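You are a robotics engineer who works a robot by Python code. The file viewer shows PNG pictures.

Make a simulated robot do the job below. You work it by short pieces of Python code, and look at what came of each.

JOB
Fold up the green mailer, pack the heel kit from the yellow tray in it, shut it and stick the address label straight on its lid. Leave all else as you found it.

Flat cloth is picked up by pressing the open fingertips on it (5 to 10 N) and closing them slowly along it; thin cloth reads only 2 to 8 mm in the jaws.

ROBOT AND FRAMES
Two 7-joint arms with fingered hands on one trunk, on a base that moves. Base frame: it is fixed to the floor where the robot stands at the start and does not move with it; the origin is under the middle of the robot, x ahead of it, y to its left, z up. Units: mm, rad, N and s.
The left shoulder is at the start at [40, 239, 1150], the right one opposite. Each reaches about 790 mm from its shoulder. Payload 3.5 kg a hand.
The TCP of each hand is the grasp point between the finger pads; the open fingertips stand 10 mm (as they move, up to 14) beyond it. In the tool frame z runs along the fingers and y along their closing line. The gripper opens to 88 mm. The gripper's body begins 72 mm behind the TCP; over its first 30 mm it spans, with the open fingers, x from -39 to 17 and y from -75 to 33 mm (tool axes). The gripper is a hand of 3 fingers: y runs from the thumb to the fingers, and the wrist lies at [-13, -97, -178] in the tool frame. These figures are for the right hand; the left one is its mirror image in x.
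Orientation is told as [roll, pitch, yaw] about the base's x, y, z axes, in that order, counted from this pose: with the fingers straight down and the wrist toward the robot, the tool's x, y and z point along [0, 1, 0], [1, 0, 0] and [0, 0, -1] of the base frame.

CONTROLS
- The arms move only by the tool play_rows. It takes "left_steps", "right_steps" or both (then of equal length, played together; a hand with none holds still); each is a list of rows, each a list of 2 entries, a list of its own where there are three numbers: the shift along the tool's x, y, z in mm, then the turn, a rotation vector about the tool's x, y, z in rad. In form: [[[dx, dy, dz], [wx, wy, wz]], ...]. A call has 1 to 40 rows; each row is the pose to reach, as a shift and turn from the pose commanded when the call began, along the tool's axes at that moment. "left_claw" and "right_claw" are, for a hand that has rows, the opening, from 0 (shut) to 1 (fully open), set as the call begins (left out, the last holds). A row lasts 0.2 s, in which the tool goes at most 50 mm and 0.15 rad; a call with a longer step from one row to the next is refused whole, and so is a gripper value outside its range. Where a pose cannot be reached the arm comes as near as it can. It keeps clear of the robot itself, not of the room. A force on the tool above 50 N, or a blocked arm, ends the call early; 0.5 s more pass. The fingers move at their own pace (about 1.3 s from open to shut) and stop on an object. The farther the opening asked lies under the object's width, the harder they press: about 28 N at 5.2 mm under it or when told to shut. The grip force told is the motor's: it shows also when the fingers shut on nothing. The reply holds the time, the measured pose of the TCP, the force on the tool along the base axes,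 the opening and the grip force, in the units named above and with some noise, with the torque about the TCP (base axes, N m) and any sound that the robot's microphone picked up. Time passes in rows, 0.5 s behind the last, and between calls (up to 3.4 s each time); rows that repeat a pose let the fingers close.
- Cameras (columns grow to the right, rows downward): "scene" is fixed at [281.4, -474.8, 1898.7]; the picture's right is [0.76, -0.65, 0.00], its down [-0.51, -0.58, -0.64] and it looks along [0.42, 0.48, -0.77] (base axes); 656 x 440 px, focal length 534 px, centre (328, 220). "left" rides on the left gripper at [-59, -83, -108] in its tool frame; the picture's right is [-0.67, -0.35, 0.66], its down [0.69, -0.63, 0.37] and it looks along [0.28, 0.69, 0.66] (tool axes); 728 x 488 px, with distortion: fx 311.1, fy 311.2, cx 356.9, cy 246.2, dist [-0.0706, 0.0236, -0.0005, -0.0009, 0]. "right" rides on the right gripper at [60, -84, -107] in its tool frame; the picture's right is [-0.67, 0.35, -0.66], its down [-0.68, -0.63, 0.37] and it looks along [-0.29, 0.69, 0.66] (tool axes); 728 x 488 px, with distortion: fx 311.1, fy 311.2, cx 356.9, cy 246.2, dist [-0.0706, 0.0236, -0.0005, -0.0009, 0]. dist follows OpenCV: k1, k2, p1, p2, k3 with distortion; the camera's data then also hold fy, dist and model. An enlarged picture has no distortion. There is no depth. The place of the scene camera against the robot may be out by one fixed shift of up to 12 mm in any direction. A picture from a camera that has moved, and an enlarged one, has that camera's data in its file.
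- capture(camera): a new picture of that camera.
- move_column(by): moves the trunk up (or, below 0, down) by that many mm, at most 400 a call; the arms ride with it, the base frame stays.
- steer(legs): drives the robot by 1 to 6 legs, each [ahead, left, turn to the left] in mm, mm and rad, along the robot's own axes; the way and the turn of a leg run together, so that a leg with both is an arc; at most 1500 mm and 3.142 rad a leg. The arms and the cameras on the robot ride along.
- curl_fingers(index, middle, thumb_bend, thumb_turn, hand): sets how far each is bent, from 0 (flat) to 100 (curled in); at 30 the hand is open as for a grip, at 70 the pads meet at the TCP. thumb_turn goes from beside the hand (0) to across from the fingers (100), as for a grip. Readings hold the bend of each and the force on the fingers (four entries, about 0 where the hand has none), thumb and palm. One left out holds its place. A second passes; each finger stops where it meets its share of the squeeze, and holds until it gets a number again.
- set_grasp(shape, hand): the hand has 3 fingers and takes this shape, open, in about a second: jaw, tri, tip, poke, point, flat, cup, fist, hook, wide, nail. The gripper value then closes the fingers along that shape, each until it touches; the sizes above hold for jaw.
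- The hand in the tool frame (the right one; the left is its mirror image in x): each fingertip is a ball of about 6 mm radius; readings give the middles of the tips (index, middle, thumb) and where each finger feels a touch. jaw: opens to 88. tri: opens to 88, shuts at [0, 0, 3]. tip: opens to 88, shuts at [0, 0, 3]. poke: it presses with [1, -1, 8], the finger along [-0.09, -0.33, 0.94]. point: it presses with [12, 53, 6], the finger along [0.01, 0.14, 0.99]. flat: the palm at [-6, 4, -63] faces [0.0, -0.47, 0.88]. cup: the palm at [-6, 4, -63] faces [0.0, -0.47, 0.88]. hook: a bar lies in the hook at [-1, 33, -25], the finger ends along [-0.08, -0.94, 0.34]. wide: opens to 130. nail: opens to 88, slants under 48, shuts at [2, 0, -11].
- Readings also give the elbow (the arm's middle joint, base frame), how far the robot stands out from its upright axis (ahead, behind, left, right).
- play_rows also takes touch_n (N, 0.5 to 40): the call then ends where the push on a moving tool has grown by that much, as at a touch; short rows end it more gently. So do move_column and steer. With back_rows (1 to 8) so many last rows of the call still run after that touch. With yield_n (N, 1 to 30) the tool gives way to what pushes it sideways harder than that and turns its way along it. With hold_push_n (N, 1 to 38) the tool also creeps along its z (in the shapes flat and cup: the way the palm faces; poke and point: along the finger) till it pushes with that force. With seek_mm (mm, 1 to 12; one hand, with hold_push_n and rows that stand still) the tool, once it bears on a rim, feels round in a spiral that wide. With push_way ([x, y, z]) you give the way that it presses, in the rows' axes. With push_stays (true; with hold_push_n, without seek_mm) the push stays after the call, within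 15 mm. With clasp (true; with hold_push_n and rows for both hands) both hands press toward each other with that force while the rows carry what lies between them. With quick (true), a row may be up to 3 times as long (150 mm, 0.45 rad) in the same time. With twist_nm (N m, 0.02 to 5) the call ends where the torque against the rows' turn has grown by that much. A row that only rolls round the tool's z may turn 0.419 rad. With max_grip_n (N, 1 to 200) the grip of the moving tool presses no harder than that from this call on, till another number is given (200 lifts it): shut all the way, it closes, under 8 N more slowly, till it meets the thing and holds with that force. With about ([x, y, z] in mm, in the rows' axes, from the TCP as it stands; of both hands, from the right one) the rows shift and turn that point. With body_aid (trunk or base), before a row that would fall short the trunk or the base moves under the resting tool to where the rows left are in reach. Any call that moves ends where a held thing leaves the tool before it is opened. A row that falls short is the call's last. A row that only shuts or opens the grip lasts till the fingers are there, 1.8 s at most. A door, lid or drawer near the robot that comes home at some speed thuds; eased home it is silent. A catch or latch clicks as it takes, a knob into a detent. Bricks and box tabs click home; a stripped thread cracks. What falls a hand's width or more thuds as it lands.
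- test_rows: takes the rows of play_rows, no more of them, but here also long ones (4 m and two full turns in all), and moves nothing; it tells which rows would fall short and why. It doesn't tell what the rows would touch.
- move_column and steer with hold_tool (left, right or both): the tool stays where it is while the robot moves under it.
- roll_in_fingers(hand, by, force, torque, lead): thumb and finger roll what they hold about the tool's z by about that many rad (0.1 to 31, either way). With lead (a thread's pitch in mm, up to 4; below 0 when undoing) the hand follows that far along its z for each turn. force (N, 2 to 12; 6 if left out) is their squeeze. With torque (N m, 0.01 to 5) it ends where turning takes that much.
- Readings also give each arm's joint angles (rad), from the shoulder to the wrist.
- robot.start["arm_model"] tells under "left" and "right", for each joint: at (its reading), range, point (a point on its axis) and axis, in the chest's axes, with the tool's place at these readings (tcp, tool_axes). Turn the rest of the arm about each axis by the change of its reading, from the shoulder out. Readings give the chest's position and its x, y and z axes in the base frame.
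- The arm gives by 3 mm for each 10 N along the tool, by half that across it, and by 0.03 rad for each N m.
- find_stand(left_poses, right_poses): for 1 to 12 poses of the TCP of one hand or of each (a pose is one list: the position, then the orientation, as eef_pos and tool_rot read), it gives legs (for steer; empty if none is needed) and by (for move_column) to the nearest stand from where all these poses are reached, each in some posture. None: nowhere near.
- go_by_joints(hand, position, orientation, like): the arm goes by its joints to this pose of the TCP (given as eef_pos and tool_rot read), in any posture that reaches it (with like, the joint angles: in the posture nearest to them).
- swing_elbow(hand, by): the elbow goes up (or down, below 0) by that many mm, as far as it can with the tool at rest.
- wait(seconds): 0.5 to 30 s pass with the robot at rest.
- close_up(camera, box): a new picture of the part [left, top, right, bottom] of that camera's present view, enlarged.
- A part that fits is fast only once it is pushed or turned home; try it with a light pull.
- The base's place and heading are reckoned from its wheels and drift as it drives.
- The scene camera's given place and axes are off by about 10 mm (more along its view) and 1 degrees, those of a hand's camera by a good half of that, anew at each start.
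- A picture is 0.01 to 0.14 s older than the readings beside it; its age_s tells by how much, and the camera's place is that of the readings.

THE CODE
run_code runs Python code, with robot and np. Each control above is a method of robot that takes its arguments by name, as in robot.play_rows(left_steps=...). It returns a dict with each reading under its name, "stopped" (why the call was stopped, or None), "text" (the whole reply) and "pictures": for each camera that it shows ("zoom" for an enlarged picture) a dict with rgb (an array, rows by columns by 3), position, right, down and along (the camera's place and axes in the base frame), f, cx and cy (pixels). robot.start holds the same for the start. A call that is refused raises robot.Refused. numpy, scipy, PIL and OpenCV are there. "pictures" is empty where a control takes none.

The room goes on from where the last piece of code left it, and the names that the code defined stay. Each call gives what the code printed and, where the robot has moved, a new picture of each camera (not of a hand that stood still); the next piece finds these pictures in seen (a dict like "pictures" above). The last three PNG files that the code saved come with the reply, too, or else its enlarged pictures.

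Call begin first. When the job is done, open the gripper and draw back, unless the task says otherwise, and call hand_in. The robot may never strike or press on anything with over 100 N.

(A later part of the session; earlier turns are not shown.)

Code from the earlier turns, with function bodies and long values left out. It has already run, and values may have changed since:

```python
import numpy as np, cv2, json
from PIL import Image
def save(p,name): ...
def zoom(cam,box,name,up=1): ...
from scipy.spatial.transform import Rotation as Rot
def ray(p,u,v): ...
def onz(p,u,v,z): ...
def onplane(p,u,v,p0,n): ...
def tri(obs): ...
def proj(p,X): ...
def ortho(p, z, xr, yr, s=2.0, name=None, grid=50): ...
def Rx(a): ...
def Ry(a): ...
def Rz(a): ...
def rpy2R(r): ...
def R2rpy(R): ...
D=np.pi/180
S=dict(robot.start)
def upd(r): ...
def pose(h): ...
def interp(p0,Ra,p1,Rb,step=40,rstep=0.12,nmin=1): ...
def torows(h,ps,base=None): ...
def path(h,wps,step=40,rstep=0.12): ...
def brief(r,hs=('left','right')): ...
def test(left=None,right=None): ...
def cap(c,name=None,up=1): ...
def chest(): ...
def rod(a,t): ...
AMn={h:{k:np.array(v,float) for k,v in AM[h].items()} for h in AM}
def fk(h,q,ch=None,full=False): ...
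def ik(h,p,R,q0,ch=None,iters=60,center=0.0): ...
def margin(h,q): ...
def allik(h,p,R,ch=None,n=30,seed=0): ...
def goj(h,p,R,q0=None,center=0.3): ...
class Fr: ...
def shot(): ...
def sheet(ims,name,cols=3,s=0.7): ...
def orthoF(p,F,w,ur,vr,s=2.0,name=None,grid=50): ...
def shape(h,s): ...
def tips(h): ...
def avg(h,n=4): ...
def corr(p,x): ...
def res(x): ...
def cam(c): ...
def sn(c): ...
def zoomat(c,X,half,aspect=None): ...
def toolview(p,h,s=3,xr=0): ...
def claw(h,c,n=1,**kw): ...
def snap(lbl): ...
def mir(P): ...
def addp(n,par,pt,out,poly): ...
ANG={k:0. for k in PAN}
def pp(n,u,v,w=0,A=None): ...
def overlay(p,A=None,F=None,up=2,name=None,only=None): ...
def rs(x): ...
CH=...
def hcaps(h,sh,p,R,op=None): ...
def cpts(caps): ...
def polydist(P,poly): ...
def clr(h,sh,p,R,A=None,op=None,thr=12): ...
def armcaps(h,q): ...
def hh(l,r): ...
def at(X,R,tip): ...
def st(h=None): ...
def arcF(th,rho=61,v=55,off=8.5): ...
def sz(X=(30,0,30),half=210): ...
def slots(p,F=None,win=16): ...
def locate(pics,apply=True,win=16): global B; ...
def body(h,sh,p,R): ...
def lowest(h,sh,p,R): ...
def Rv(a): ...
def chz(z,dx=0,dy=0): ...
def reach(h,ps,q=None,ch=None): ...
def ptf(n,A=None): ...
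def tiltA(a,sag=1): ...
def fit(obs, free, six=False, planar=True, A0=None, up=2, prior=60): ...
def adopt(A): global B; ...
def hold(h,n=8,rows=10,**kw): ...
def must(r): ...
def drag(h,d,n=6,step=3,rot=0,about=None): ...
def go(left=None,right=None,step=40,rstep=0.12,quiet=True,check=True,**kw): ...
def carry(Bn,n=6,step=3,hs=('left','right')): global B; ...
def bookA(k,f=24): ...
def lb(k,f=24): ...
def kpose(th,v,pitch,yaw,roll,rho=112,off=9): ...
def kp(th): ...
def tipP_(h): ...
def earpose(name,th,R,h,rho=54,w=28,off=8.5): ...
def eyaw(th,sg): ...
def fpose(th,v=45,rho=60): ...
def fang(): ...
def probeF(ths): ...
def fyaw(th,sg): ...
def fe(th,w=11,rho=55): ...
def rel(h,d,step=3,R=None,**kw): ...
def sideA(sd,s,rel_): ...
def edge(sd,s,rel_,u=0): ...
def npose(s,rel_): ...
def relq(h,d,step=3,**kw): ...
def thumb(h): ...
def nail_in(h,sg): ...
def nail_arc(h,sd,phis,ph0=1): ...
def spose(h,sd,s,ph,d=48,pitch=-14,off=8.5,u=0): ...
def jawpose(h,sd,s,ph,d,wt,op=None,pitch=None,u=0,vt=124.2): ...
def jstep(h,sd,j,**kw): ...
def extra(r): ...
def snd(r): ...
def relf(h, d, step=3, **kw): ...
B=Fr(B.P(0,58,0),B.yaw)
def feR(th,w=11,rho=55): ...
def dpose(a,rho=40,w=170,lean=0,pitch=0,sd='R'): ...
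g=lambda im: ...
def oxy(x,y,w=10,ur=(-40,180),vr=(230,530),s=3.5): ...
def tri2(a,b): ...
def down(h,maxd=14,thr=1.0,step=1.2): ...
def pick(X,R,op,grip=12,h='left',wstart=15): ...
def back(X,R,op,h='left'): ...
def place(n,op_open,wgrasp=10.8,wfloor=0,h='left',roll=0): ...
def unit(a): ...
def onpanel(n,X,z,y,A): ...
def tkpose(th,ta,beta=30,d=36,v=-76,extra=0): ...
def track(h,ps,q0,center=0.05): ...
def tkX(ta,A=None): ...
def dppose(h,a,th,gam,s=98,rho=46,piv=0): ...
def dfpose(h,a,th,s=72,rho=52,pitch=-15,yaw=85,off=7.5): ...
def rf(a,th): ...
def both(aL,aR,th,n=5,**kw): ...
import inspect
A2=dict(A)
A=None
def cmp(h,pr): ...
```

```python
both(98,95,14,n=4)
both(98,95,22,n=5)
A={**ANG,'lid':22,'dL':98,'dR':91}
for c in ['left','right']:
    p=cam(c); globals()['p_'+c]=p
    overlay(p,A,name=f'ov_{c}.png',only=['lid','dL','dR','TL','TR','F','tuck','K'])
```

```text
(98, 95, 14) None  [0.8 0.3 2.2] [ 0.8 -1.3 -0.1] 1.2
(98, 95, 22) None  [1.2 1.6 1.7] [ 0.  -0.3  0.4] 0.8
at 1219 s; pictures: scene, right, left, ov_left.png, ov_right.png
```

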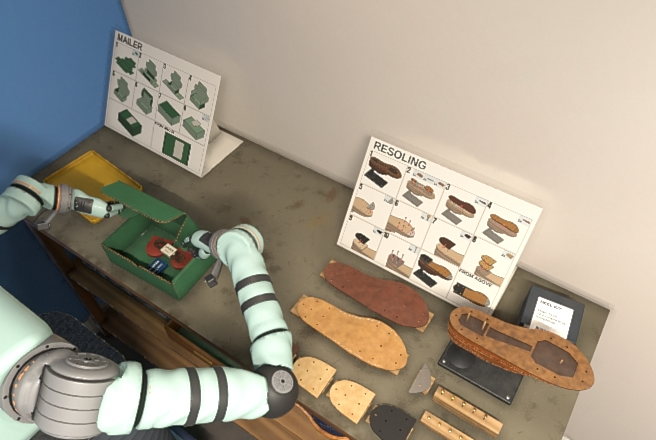

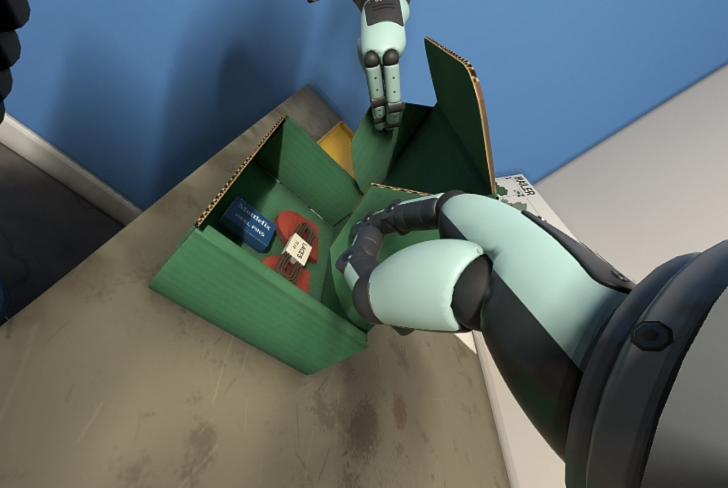

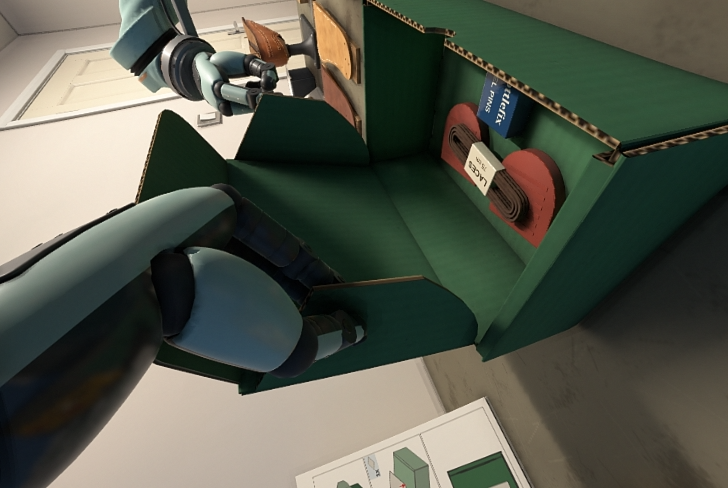

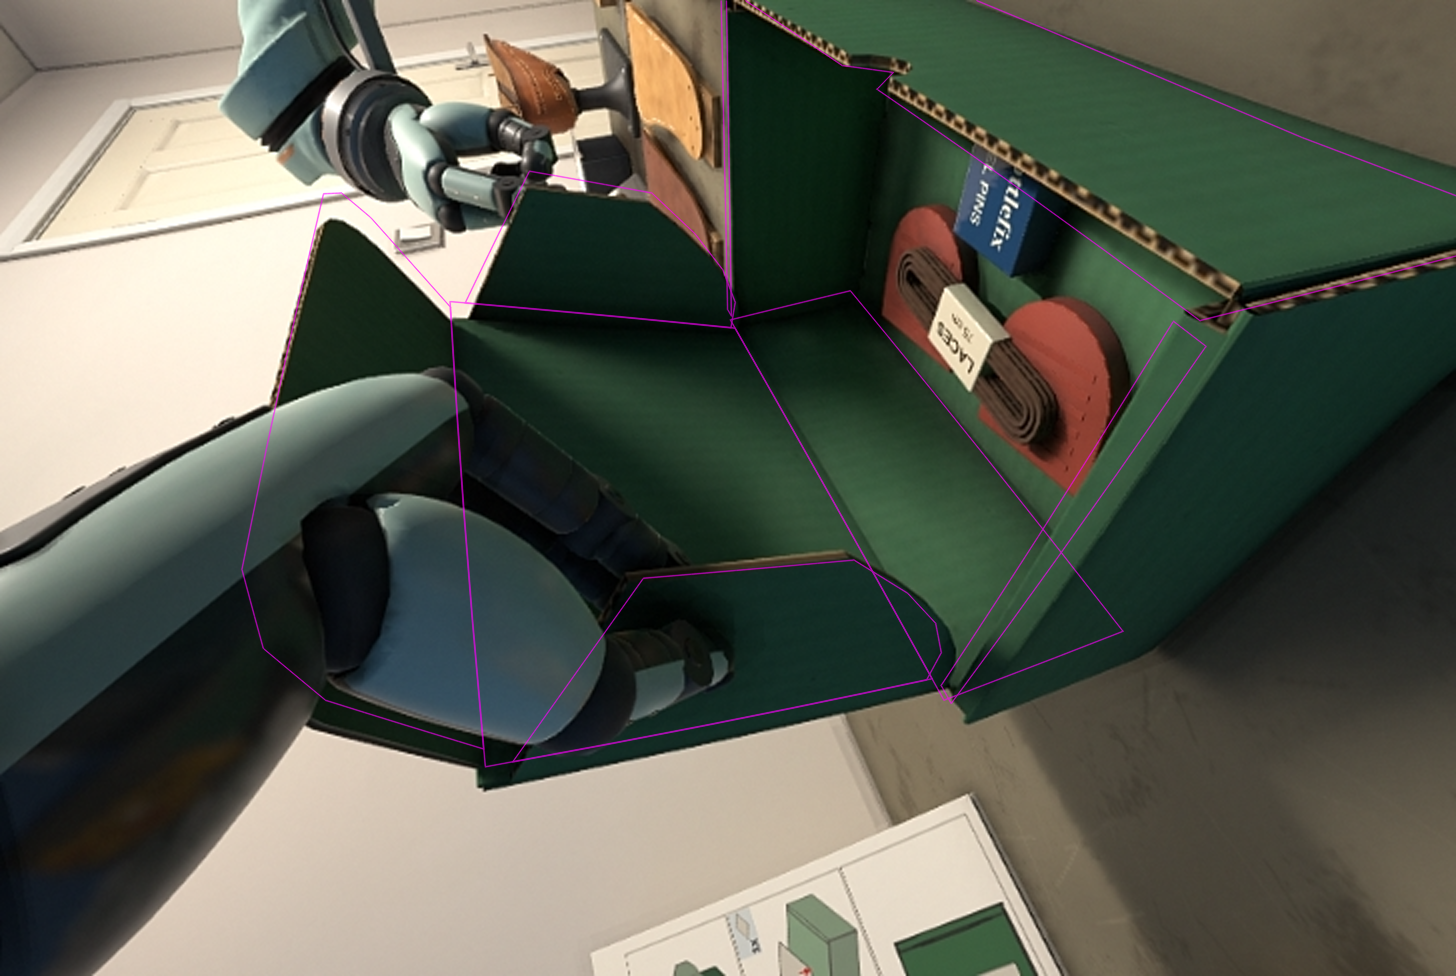

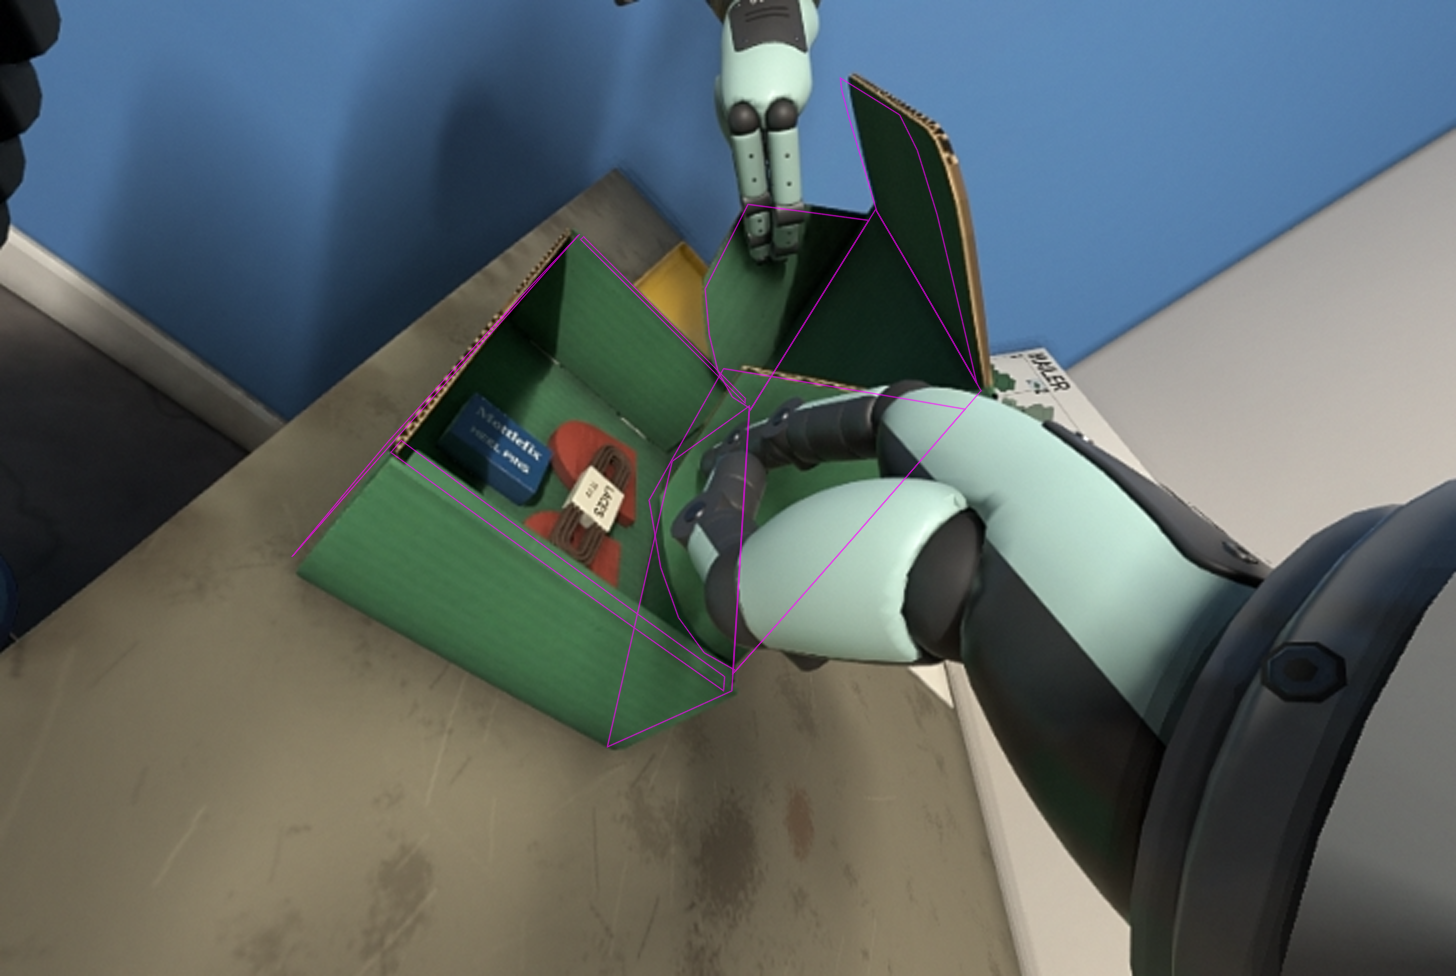

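```python
obs=[(p_left,'lid',(290.5,104.5),(484,788)),(p_left,'lid',(290.5,-104.5),(455,320)),(p_left,'tuck',(358.5,-80),(325,222)),
(p_left,'dL',(262,168),(628,573)),(p_left,'dL',(210,168),(848,553)),(p_left,'dR',(262,-168),(526,188)),(p_left,'dR',(210,-168),(648,198)),
(p_left,'SL',(75.5,188.5),(966,718)),(p_left,'SL',(-75.5,188.5),(1248,317)),
(p_right,'dL',(262,168),(748,205)),(p_right,'dL',(210,168),(707,290)),(p_right,'tuck',(358.5,80),(852,77)),(p_right,'dR',(262,-168),(743,370)),
(p_right,'SR',(-75.5,-115.5),(299,570)),(p_right,'SR',(75.5,-115.5),(614,747)),(p_right,'SR',(-75.5,-188.5),(393,459)),(p_right,'F',(-147,112.5),(570,231))]
A=fit(obs,['lid','dL','dR','tuck','K'],A0=A)
for c in ['left','right']:
    overlay(globals()['p_'+c],A,name=f'ov_{c}.png',only=['lid','dL','dR','TL','TR','F','tuck','K'])
```

```text
base [0.9 4.1 1.8] {'lid': 20.3, 'dL': 103.1, 'dR': 89.5, 'tuck': 49.7, 'K': 88.5} res [0.9 1.2 2.3 0.3 2.6 0.8 3.9 3.  2.8 1.7 2.  1.8 2.2 3.3 2.3 4.5 2.9]
at 1219 s; pictures: ov_left.png, ov_right.png
```

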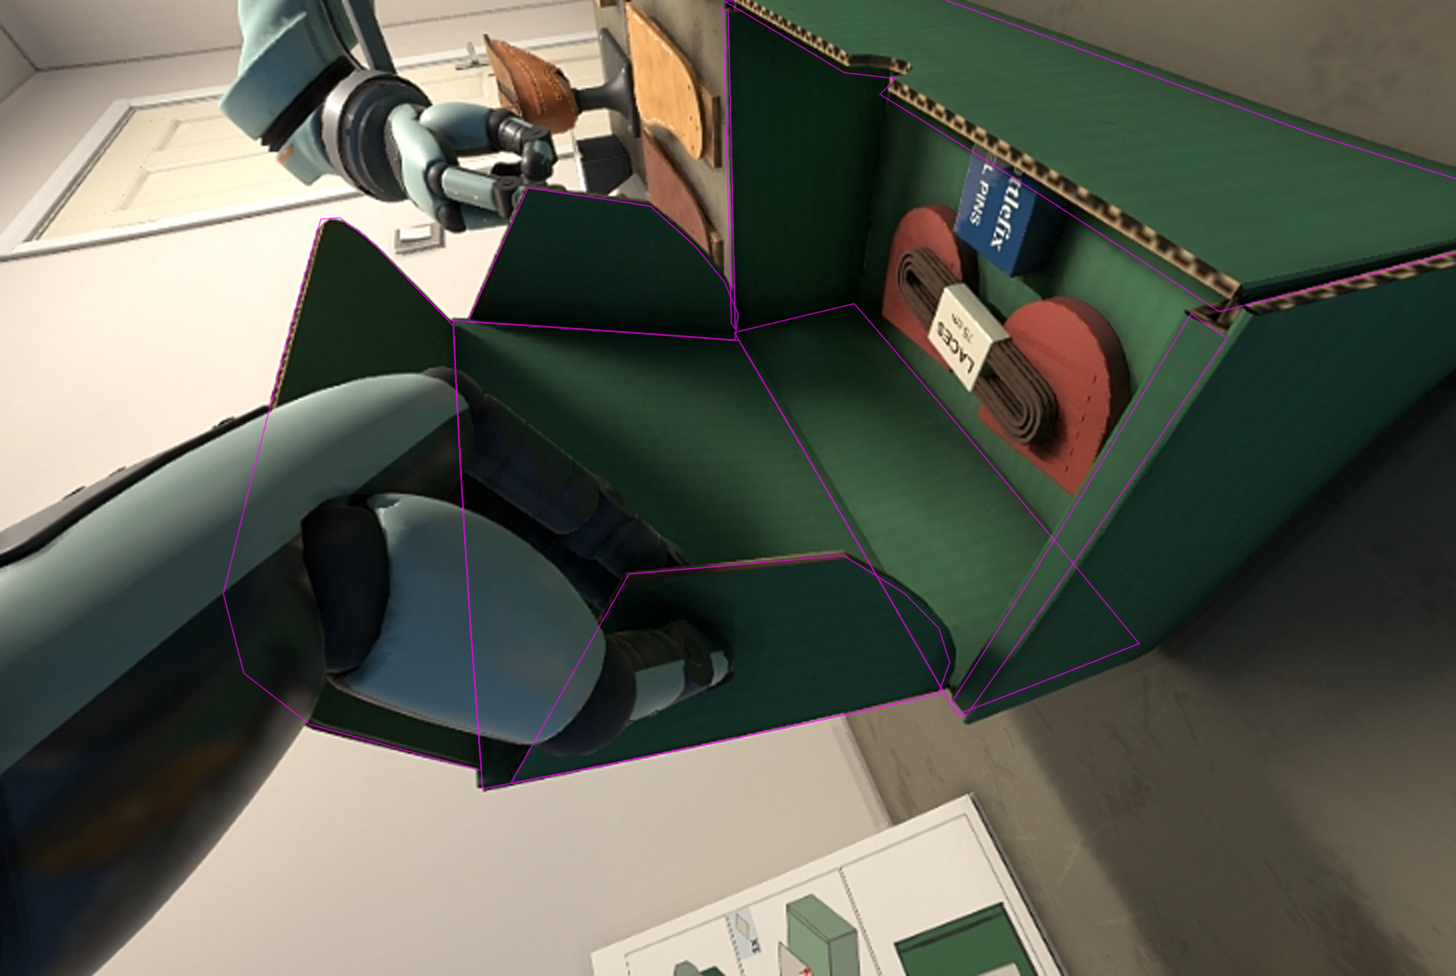

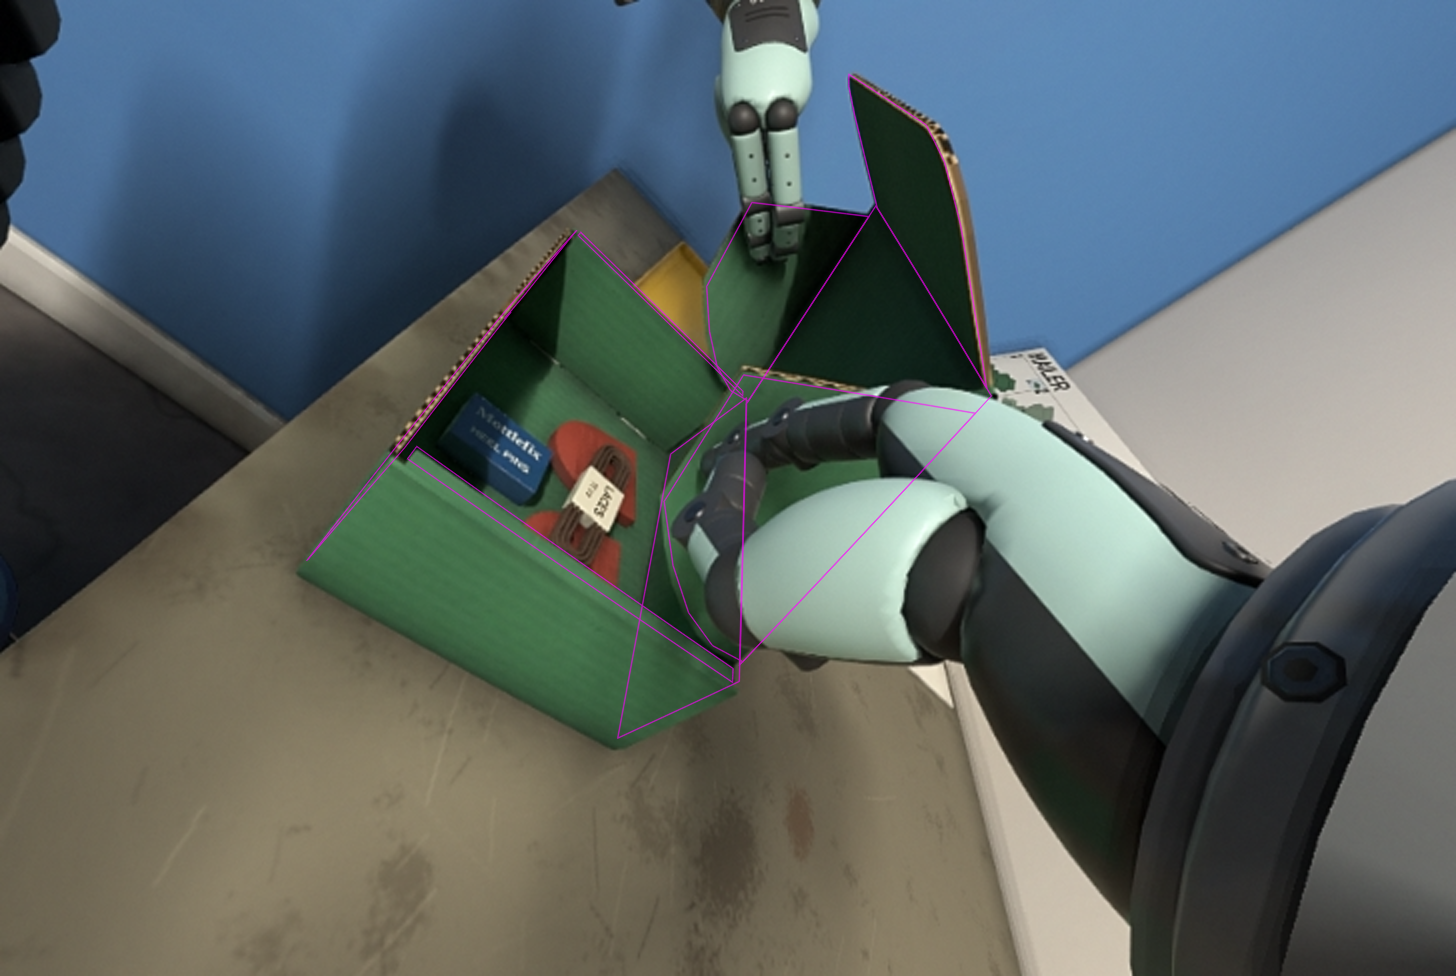

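```python
both(97,95,27,n=3)
both(96,95,33,n=3)
A1={**A,'lid':31,'dL':100,'dR':90}
for c in ['left','right']:
    p=cam(c); globals()['p_'+c]=p
    overlay(p,A1,name=f'ov_{c}.png',only=['lid','dL','dR','TL','TR','F','tuck','K'])
```

```text
(97, 95, 27) None  [-1.   0.2  4. ] [-0.7 -1.3  0.2] 1.3
(96, 95, 33) None  [-2.4  0.2  5. ] [ 0.6 -1.7 -1.1] 0.8
at 1221 s; pictures: scene, right, left, ov_left.png, ov_right.png
```

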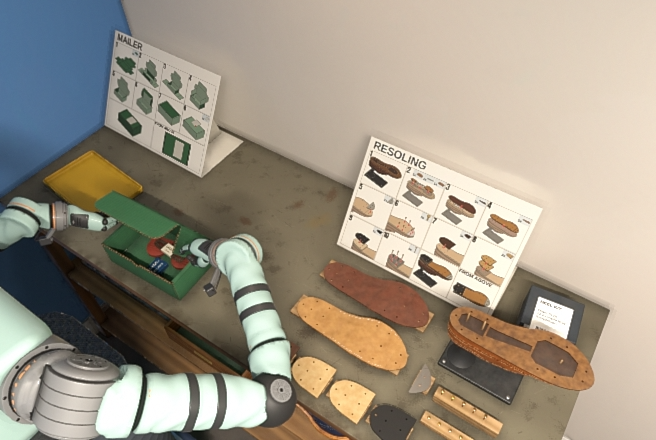

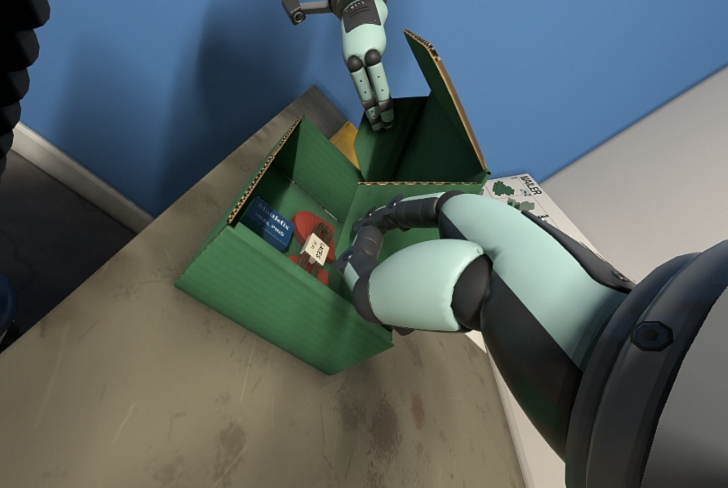

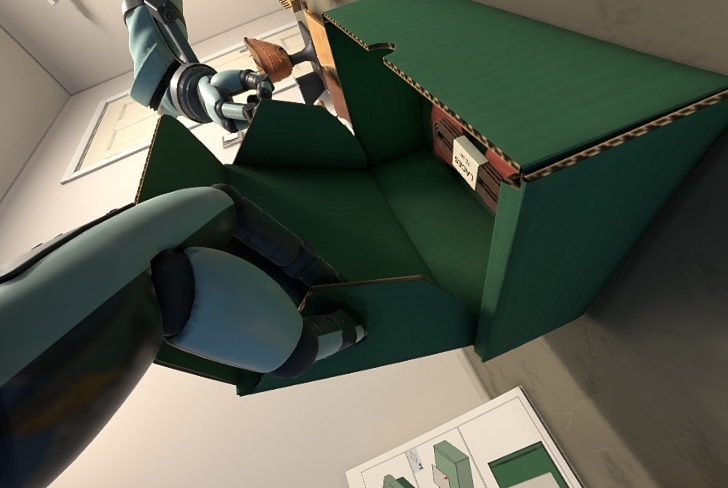

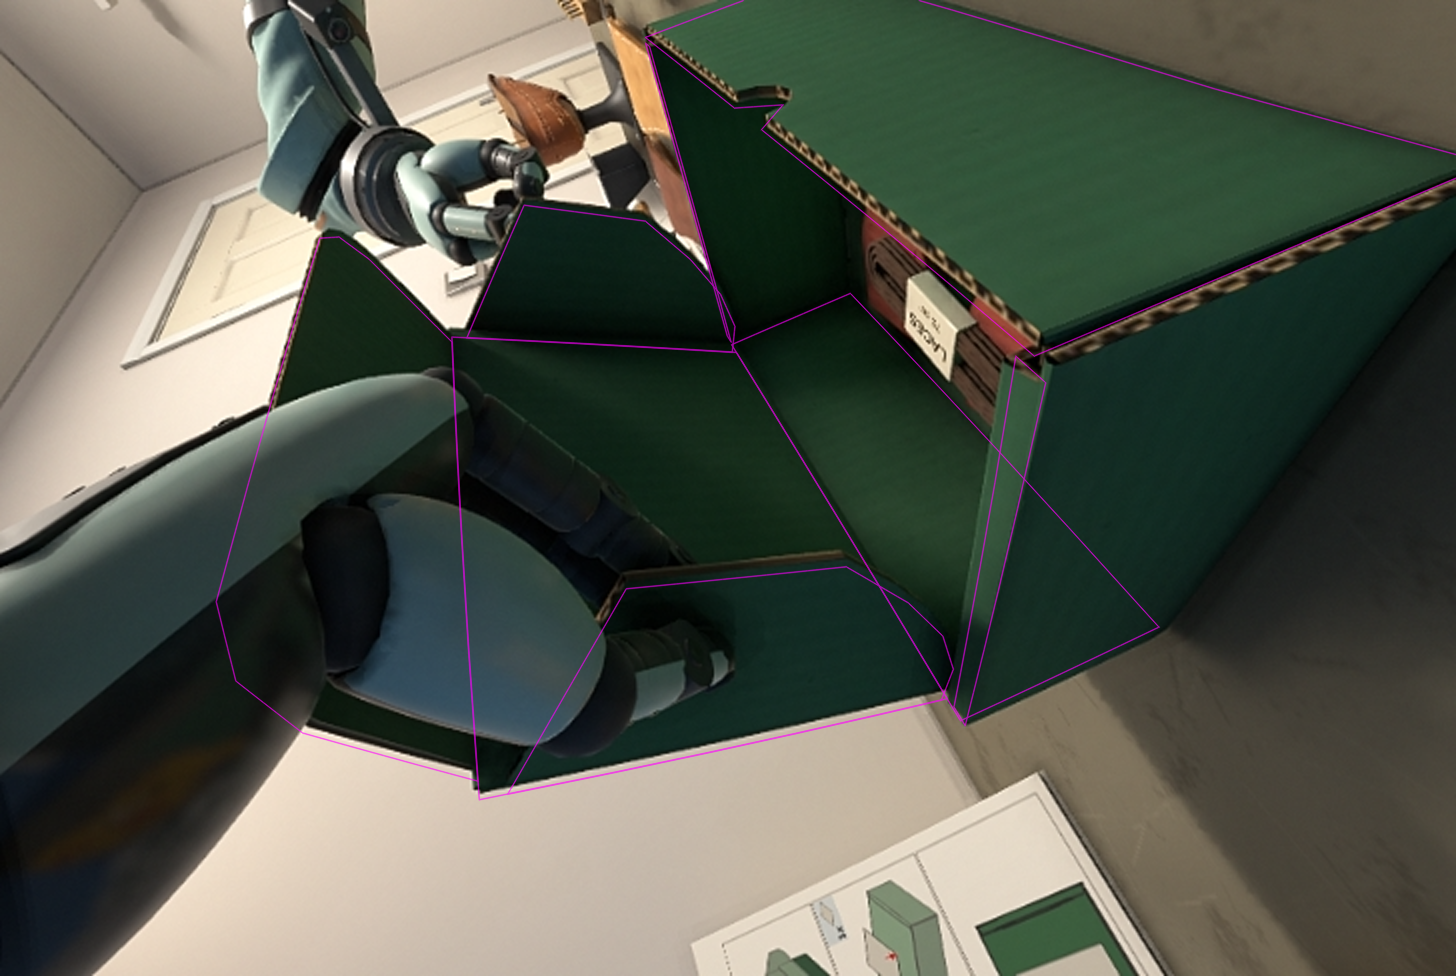

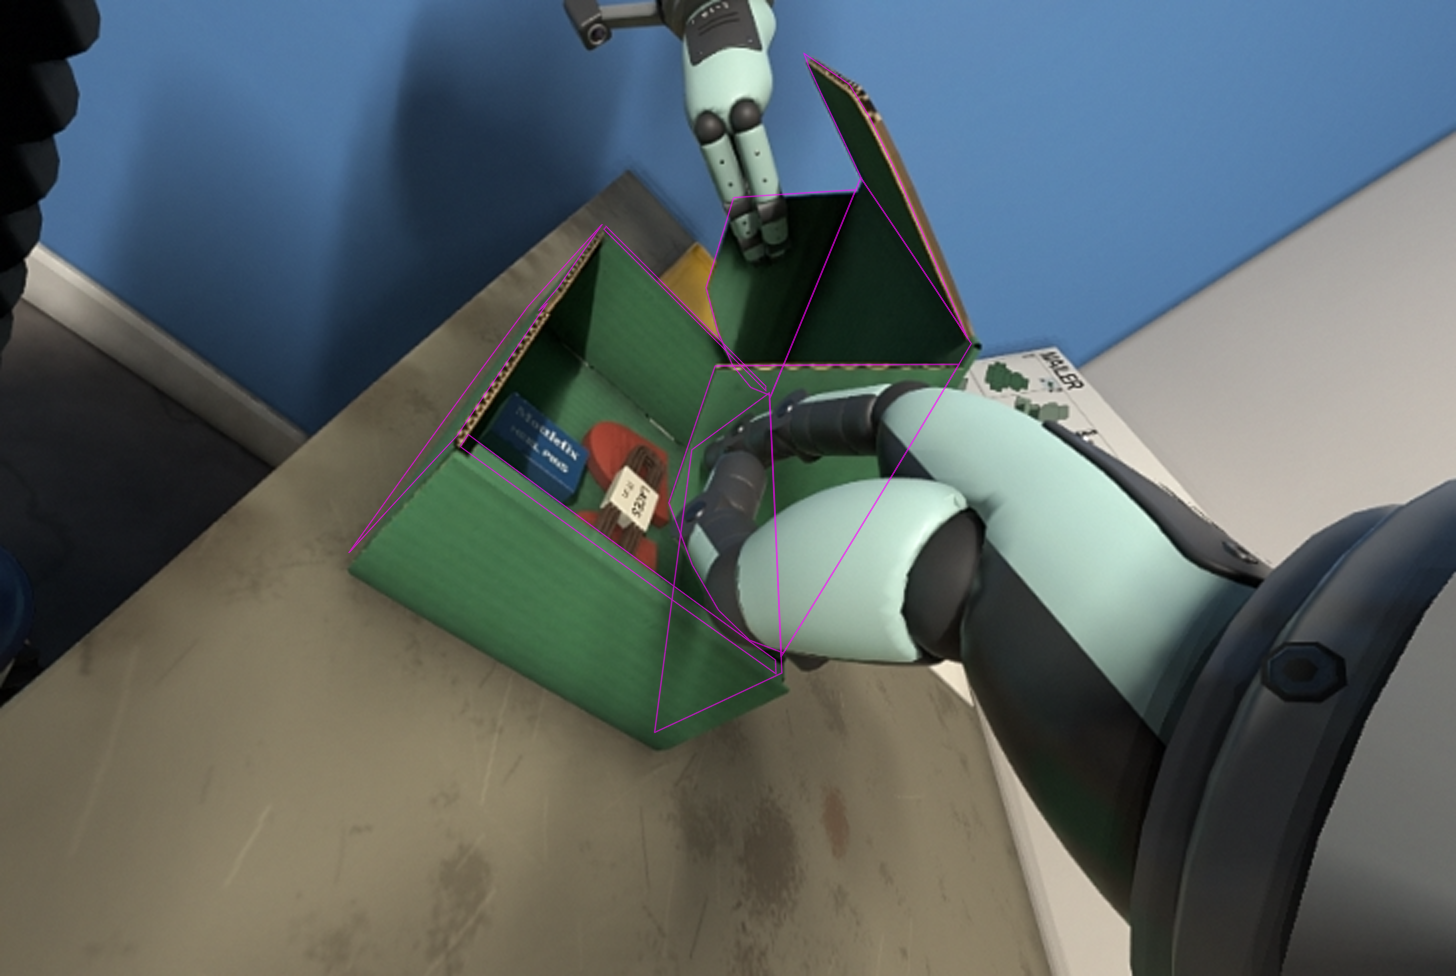

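```python
z=zoomat('left',B.P(45,-104,75),60); Image.fromarray(g(z['rgb'])).save('z1.png')
z=zoomat('right',B.P(40,104,75),60); Image.fromarray(g(z['rgb'])).save('z2.png')
z=zoomat('scene',B.P(30,-90,85),70); Image.fromarray(g(z['rgb'])).save('z3.png')
```

```text
at 1221 s; pictures: z1.png, z2.png, z3.png
```

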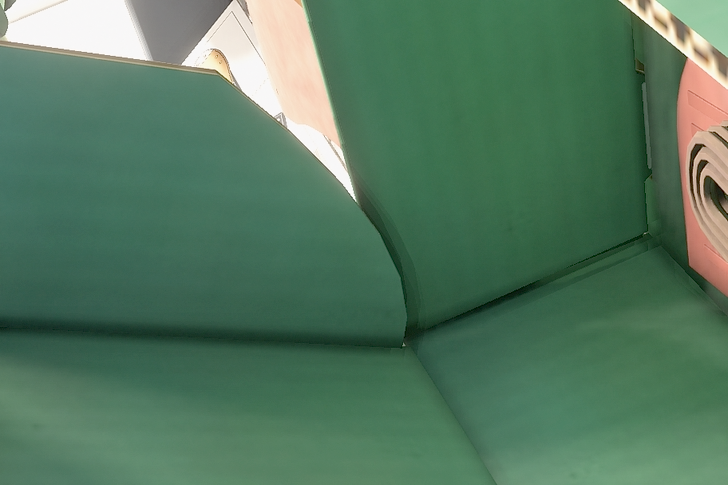

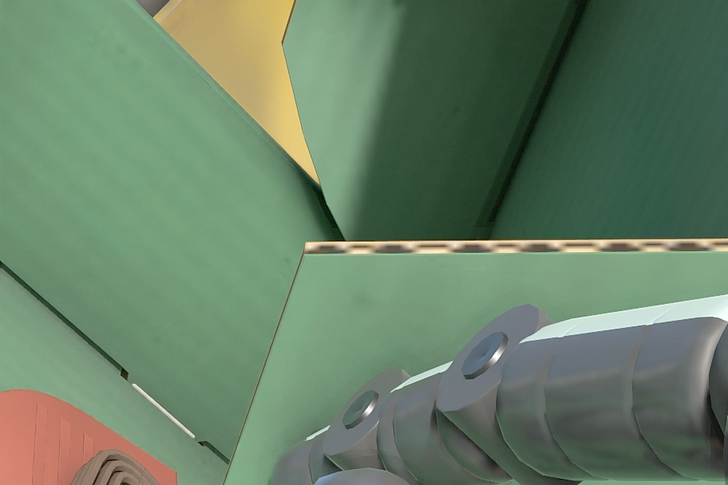

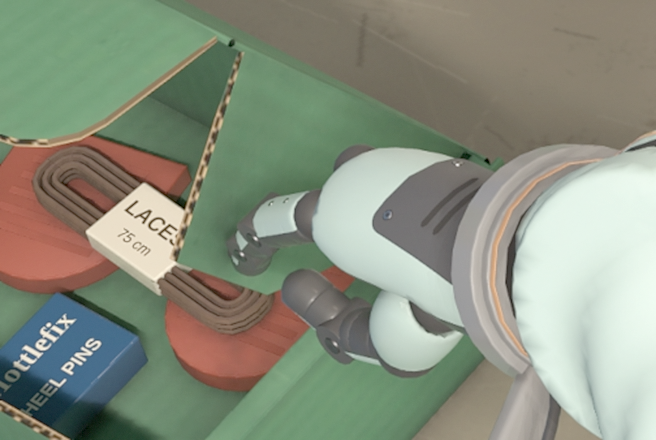

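```python
both(95,96,38,n=3)
both(94,96,44,n=3)
A1={**A,'lid':42,'dL':100,'dR':90}
for c in ['left','right']:
    p=cam(c); globals()['p_'+c]=p
    im=overlay(p,A1,only=['lid','dL','dR','TL','TR','F','tuck','K']); Image.fromarray(g(im)).save(f'ov_{c}.png')
print(S['left_joint angles'],S['left_stands out'] if 'left_stands out' in S else [ (k,v) for k,v in S.items() if 'stand' in k])
```

```text
(95, 96, 38) None  [-1.5 -0.7  4. ] [-0.6 -1.4 -0.2] 0.8
(94, 96, 44) None  [ 0.  -0.3  3. ] [-0.1 -1.7 -1. ] 1.2
[-0.18, 0.653, -0.194, 2.386, 0.782, -0.564, -1.271] [('stands out', [479.0, 258.0, 492.0, 495.0])]
at 1223 s; pictures: scene, right, left, ov_left.png, ov_right.png
```

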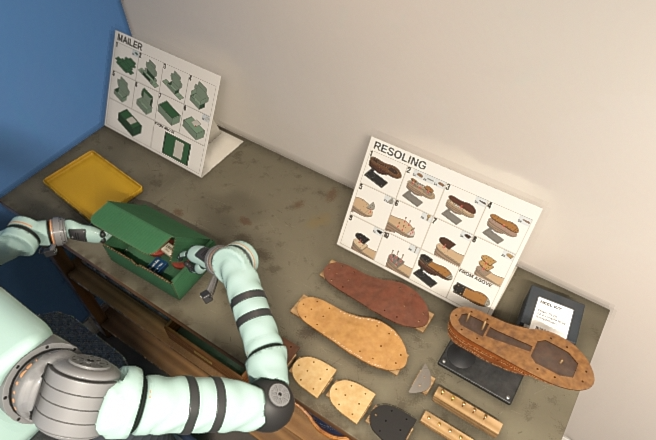

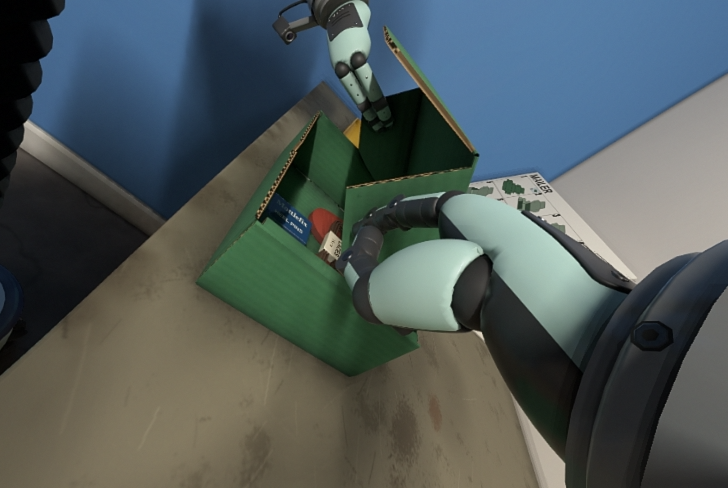

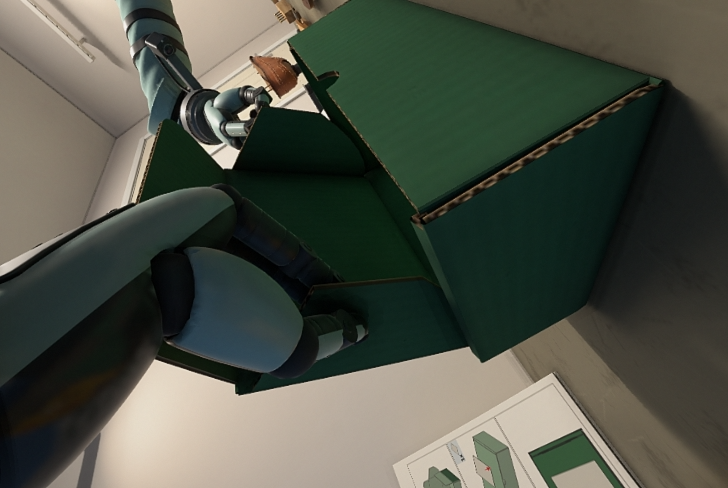

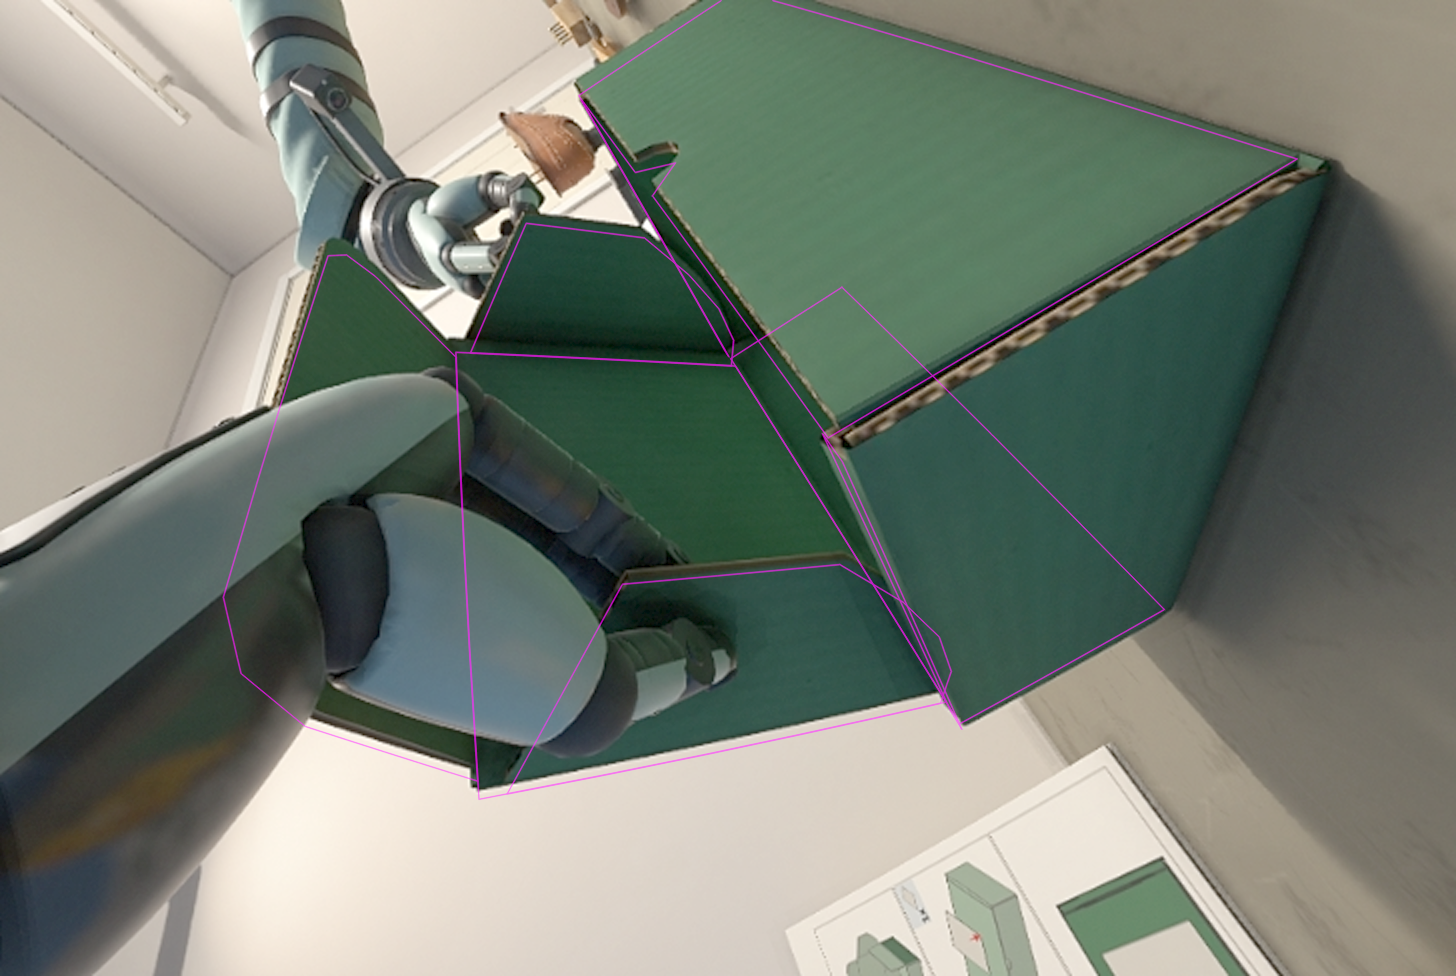

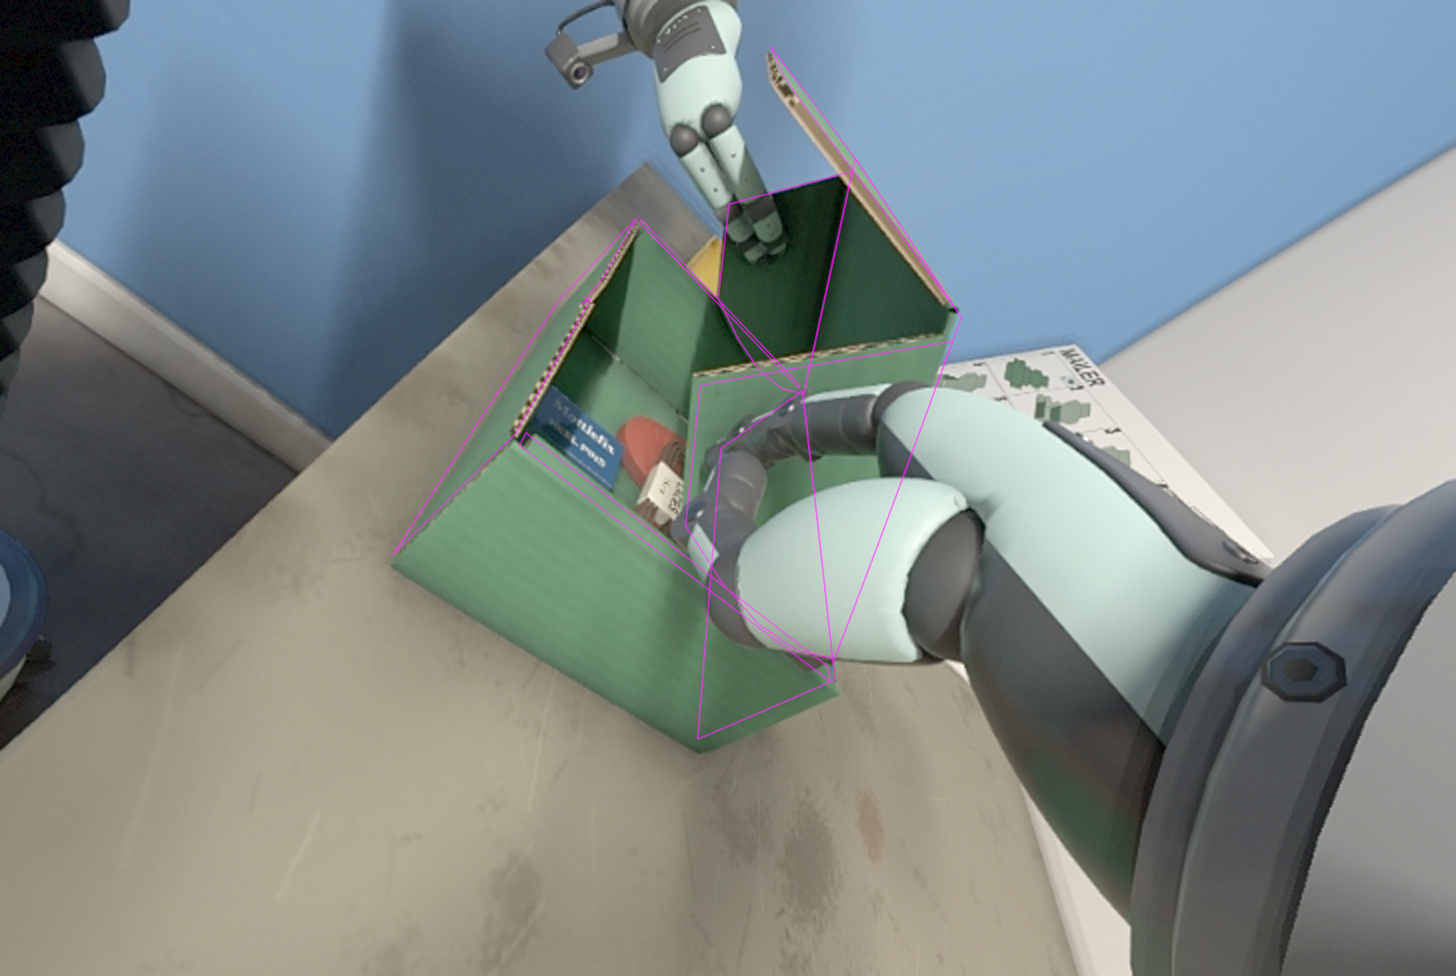

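```python
A1={**A,'lid':51,'dL':100,'dR':90}
print(clr('left','shut',*dppose('left',94,52,31),A1), body('left','shut',*dppose('left',94,52,31)))
print(clr('right','point',*rf(96,52),A1))
print(list(CH.keys()))
print(AMn['left']['range'])
```

```text
{'dL': ('i2', -2.7)} ('wrist', 108)
{'dR': ('i2', -5.0)}
['jaw', 'shut', 'poke', 'point', 'flat', 'nail', 'hook']
[[-1.2  3. ]
 [-0.4  2.6]
 [-2.6  2.6]
 [ 0.   2.5]
 [-2.9  2.9]
 [-2.9  2.9]
 [-3.   3. ]]
at 1223 s; pictures: none, as the robot has not moved
```

```python
both(94,95,52,n=4)
relf('right',(0,-25,10),step=8)
relf('right',(0,-50,40),step=25)
A1={**A,'lid':50,'dL':100,'dR':90}
for c in ['left','right','scene']:
    p=cam(c) if c!='scene' else sz((0,0,80),170); globals()['p_'+c]=p
    im=overlay(p,A1,only=['lid','dL','dR','TL','TR','F','tuck','K']); Image.fromarray(g(im)).save(f'ov_{c}.png')
print(np.array(S['left_force'])@B.Q)
```

```text
(94, 95, 52) None  [1.  0.2 2.5] [ 0.2 -0.4  0.3] 0.8
[0.3 0.3 1.4]
at 1227 s; pictures: scene, right, left, ov_left.png, ov_right.png, ov_scene.png
```

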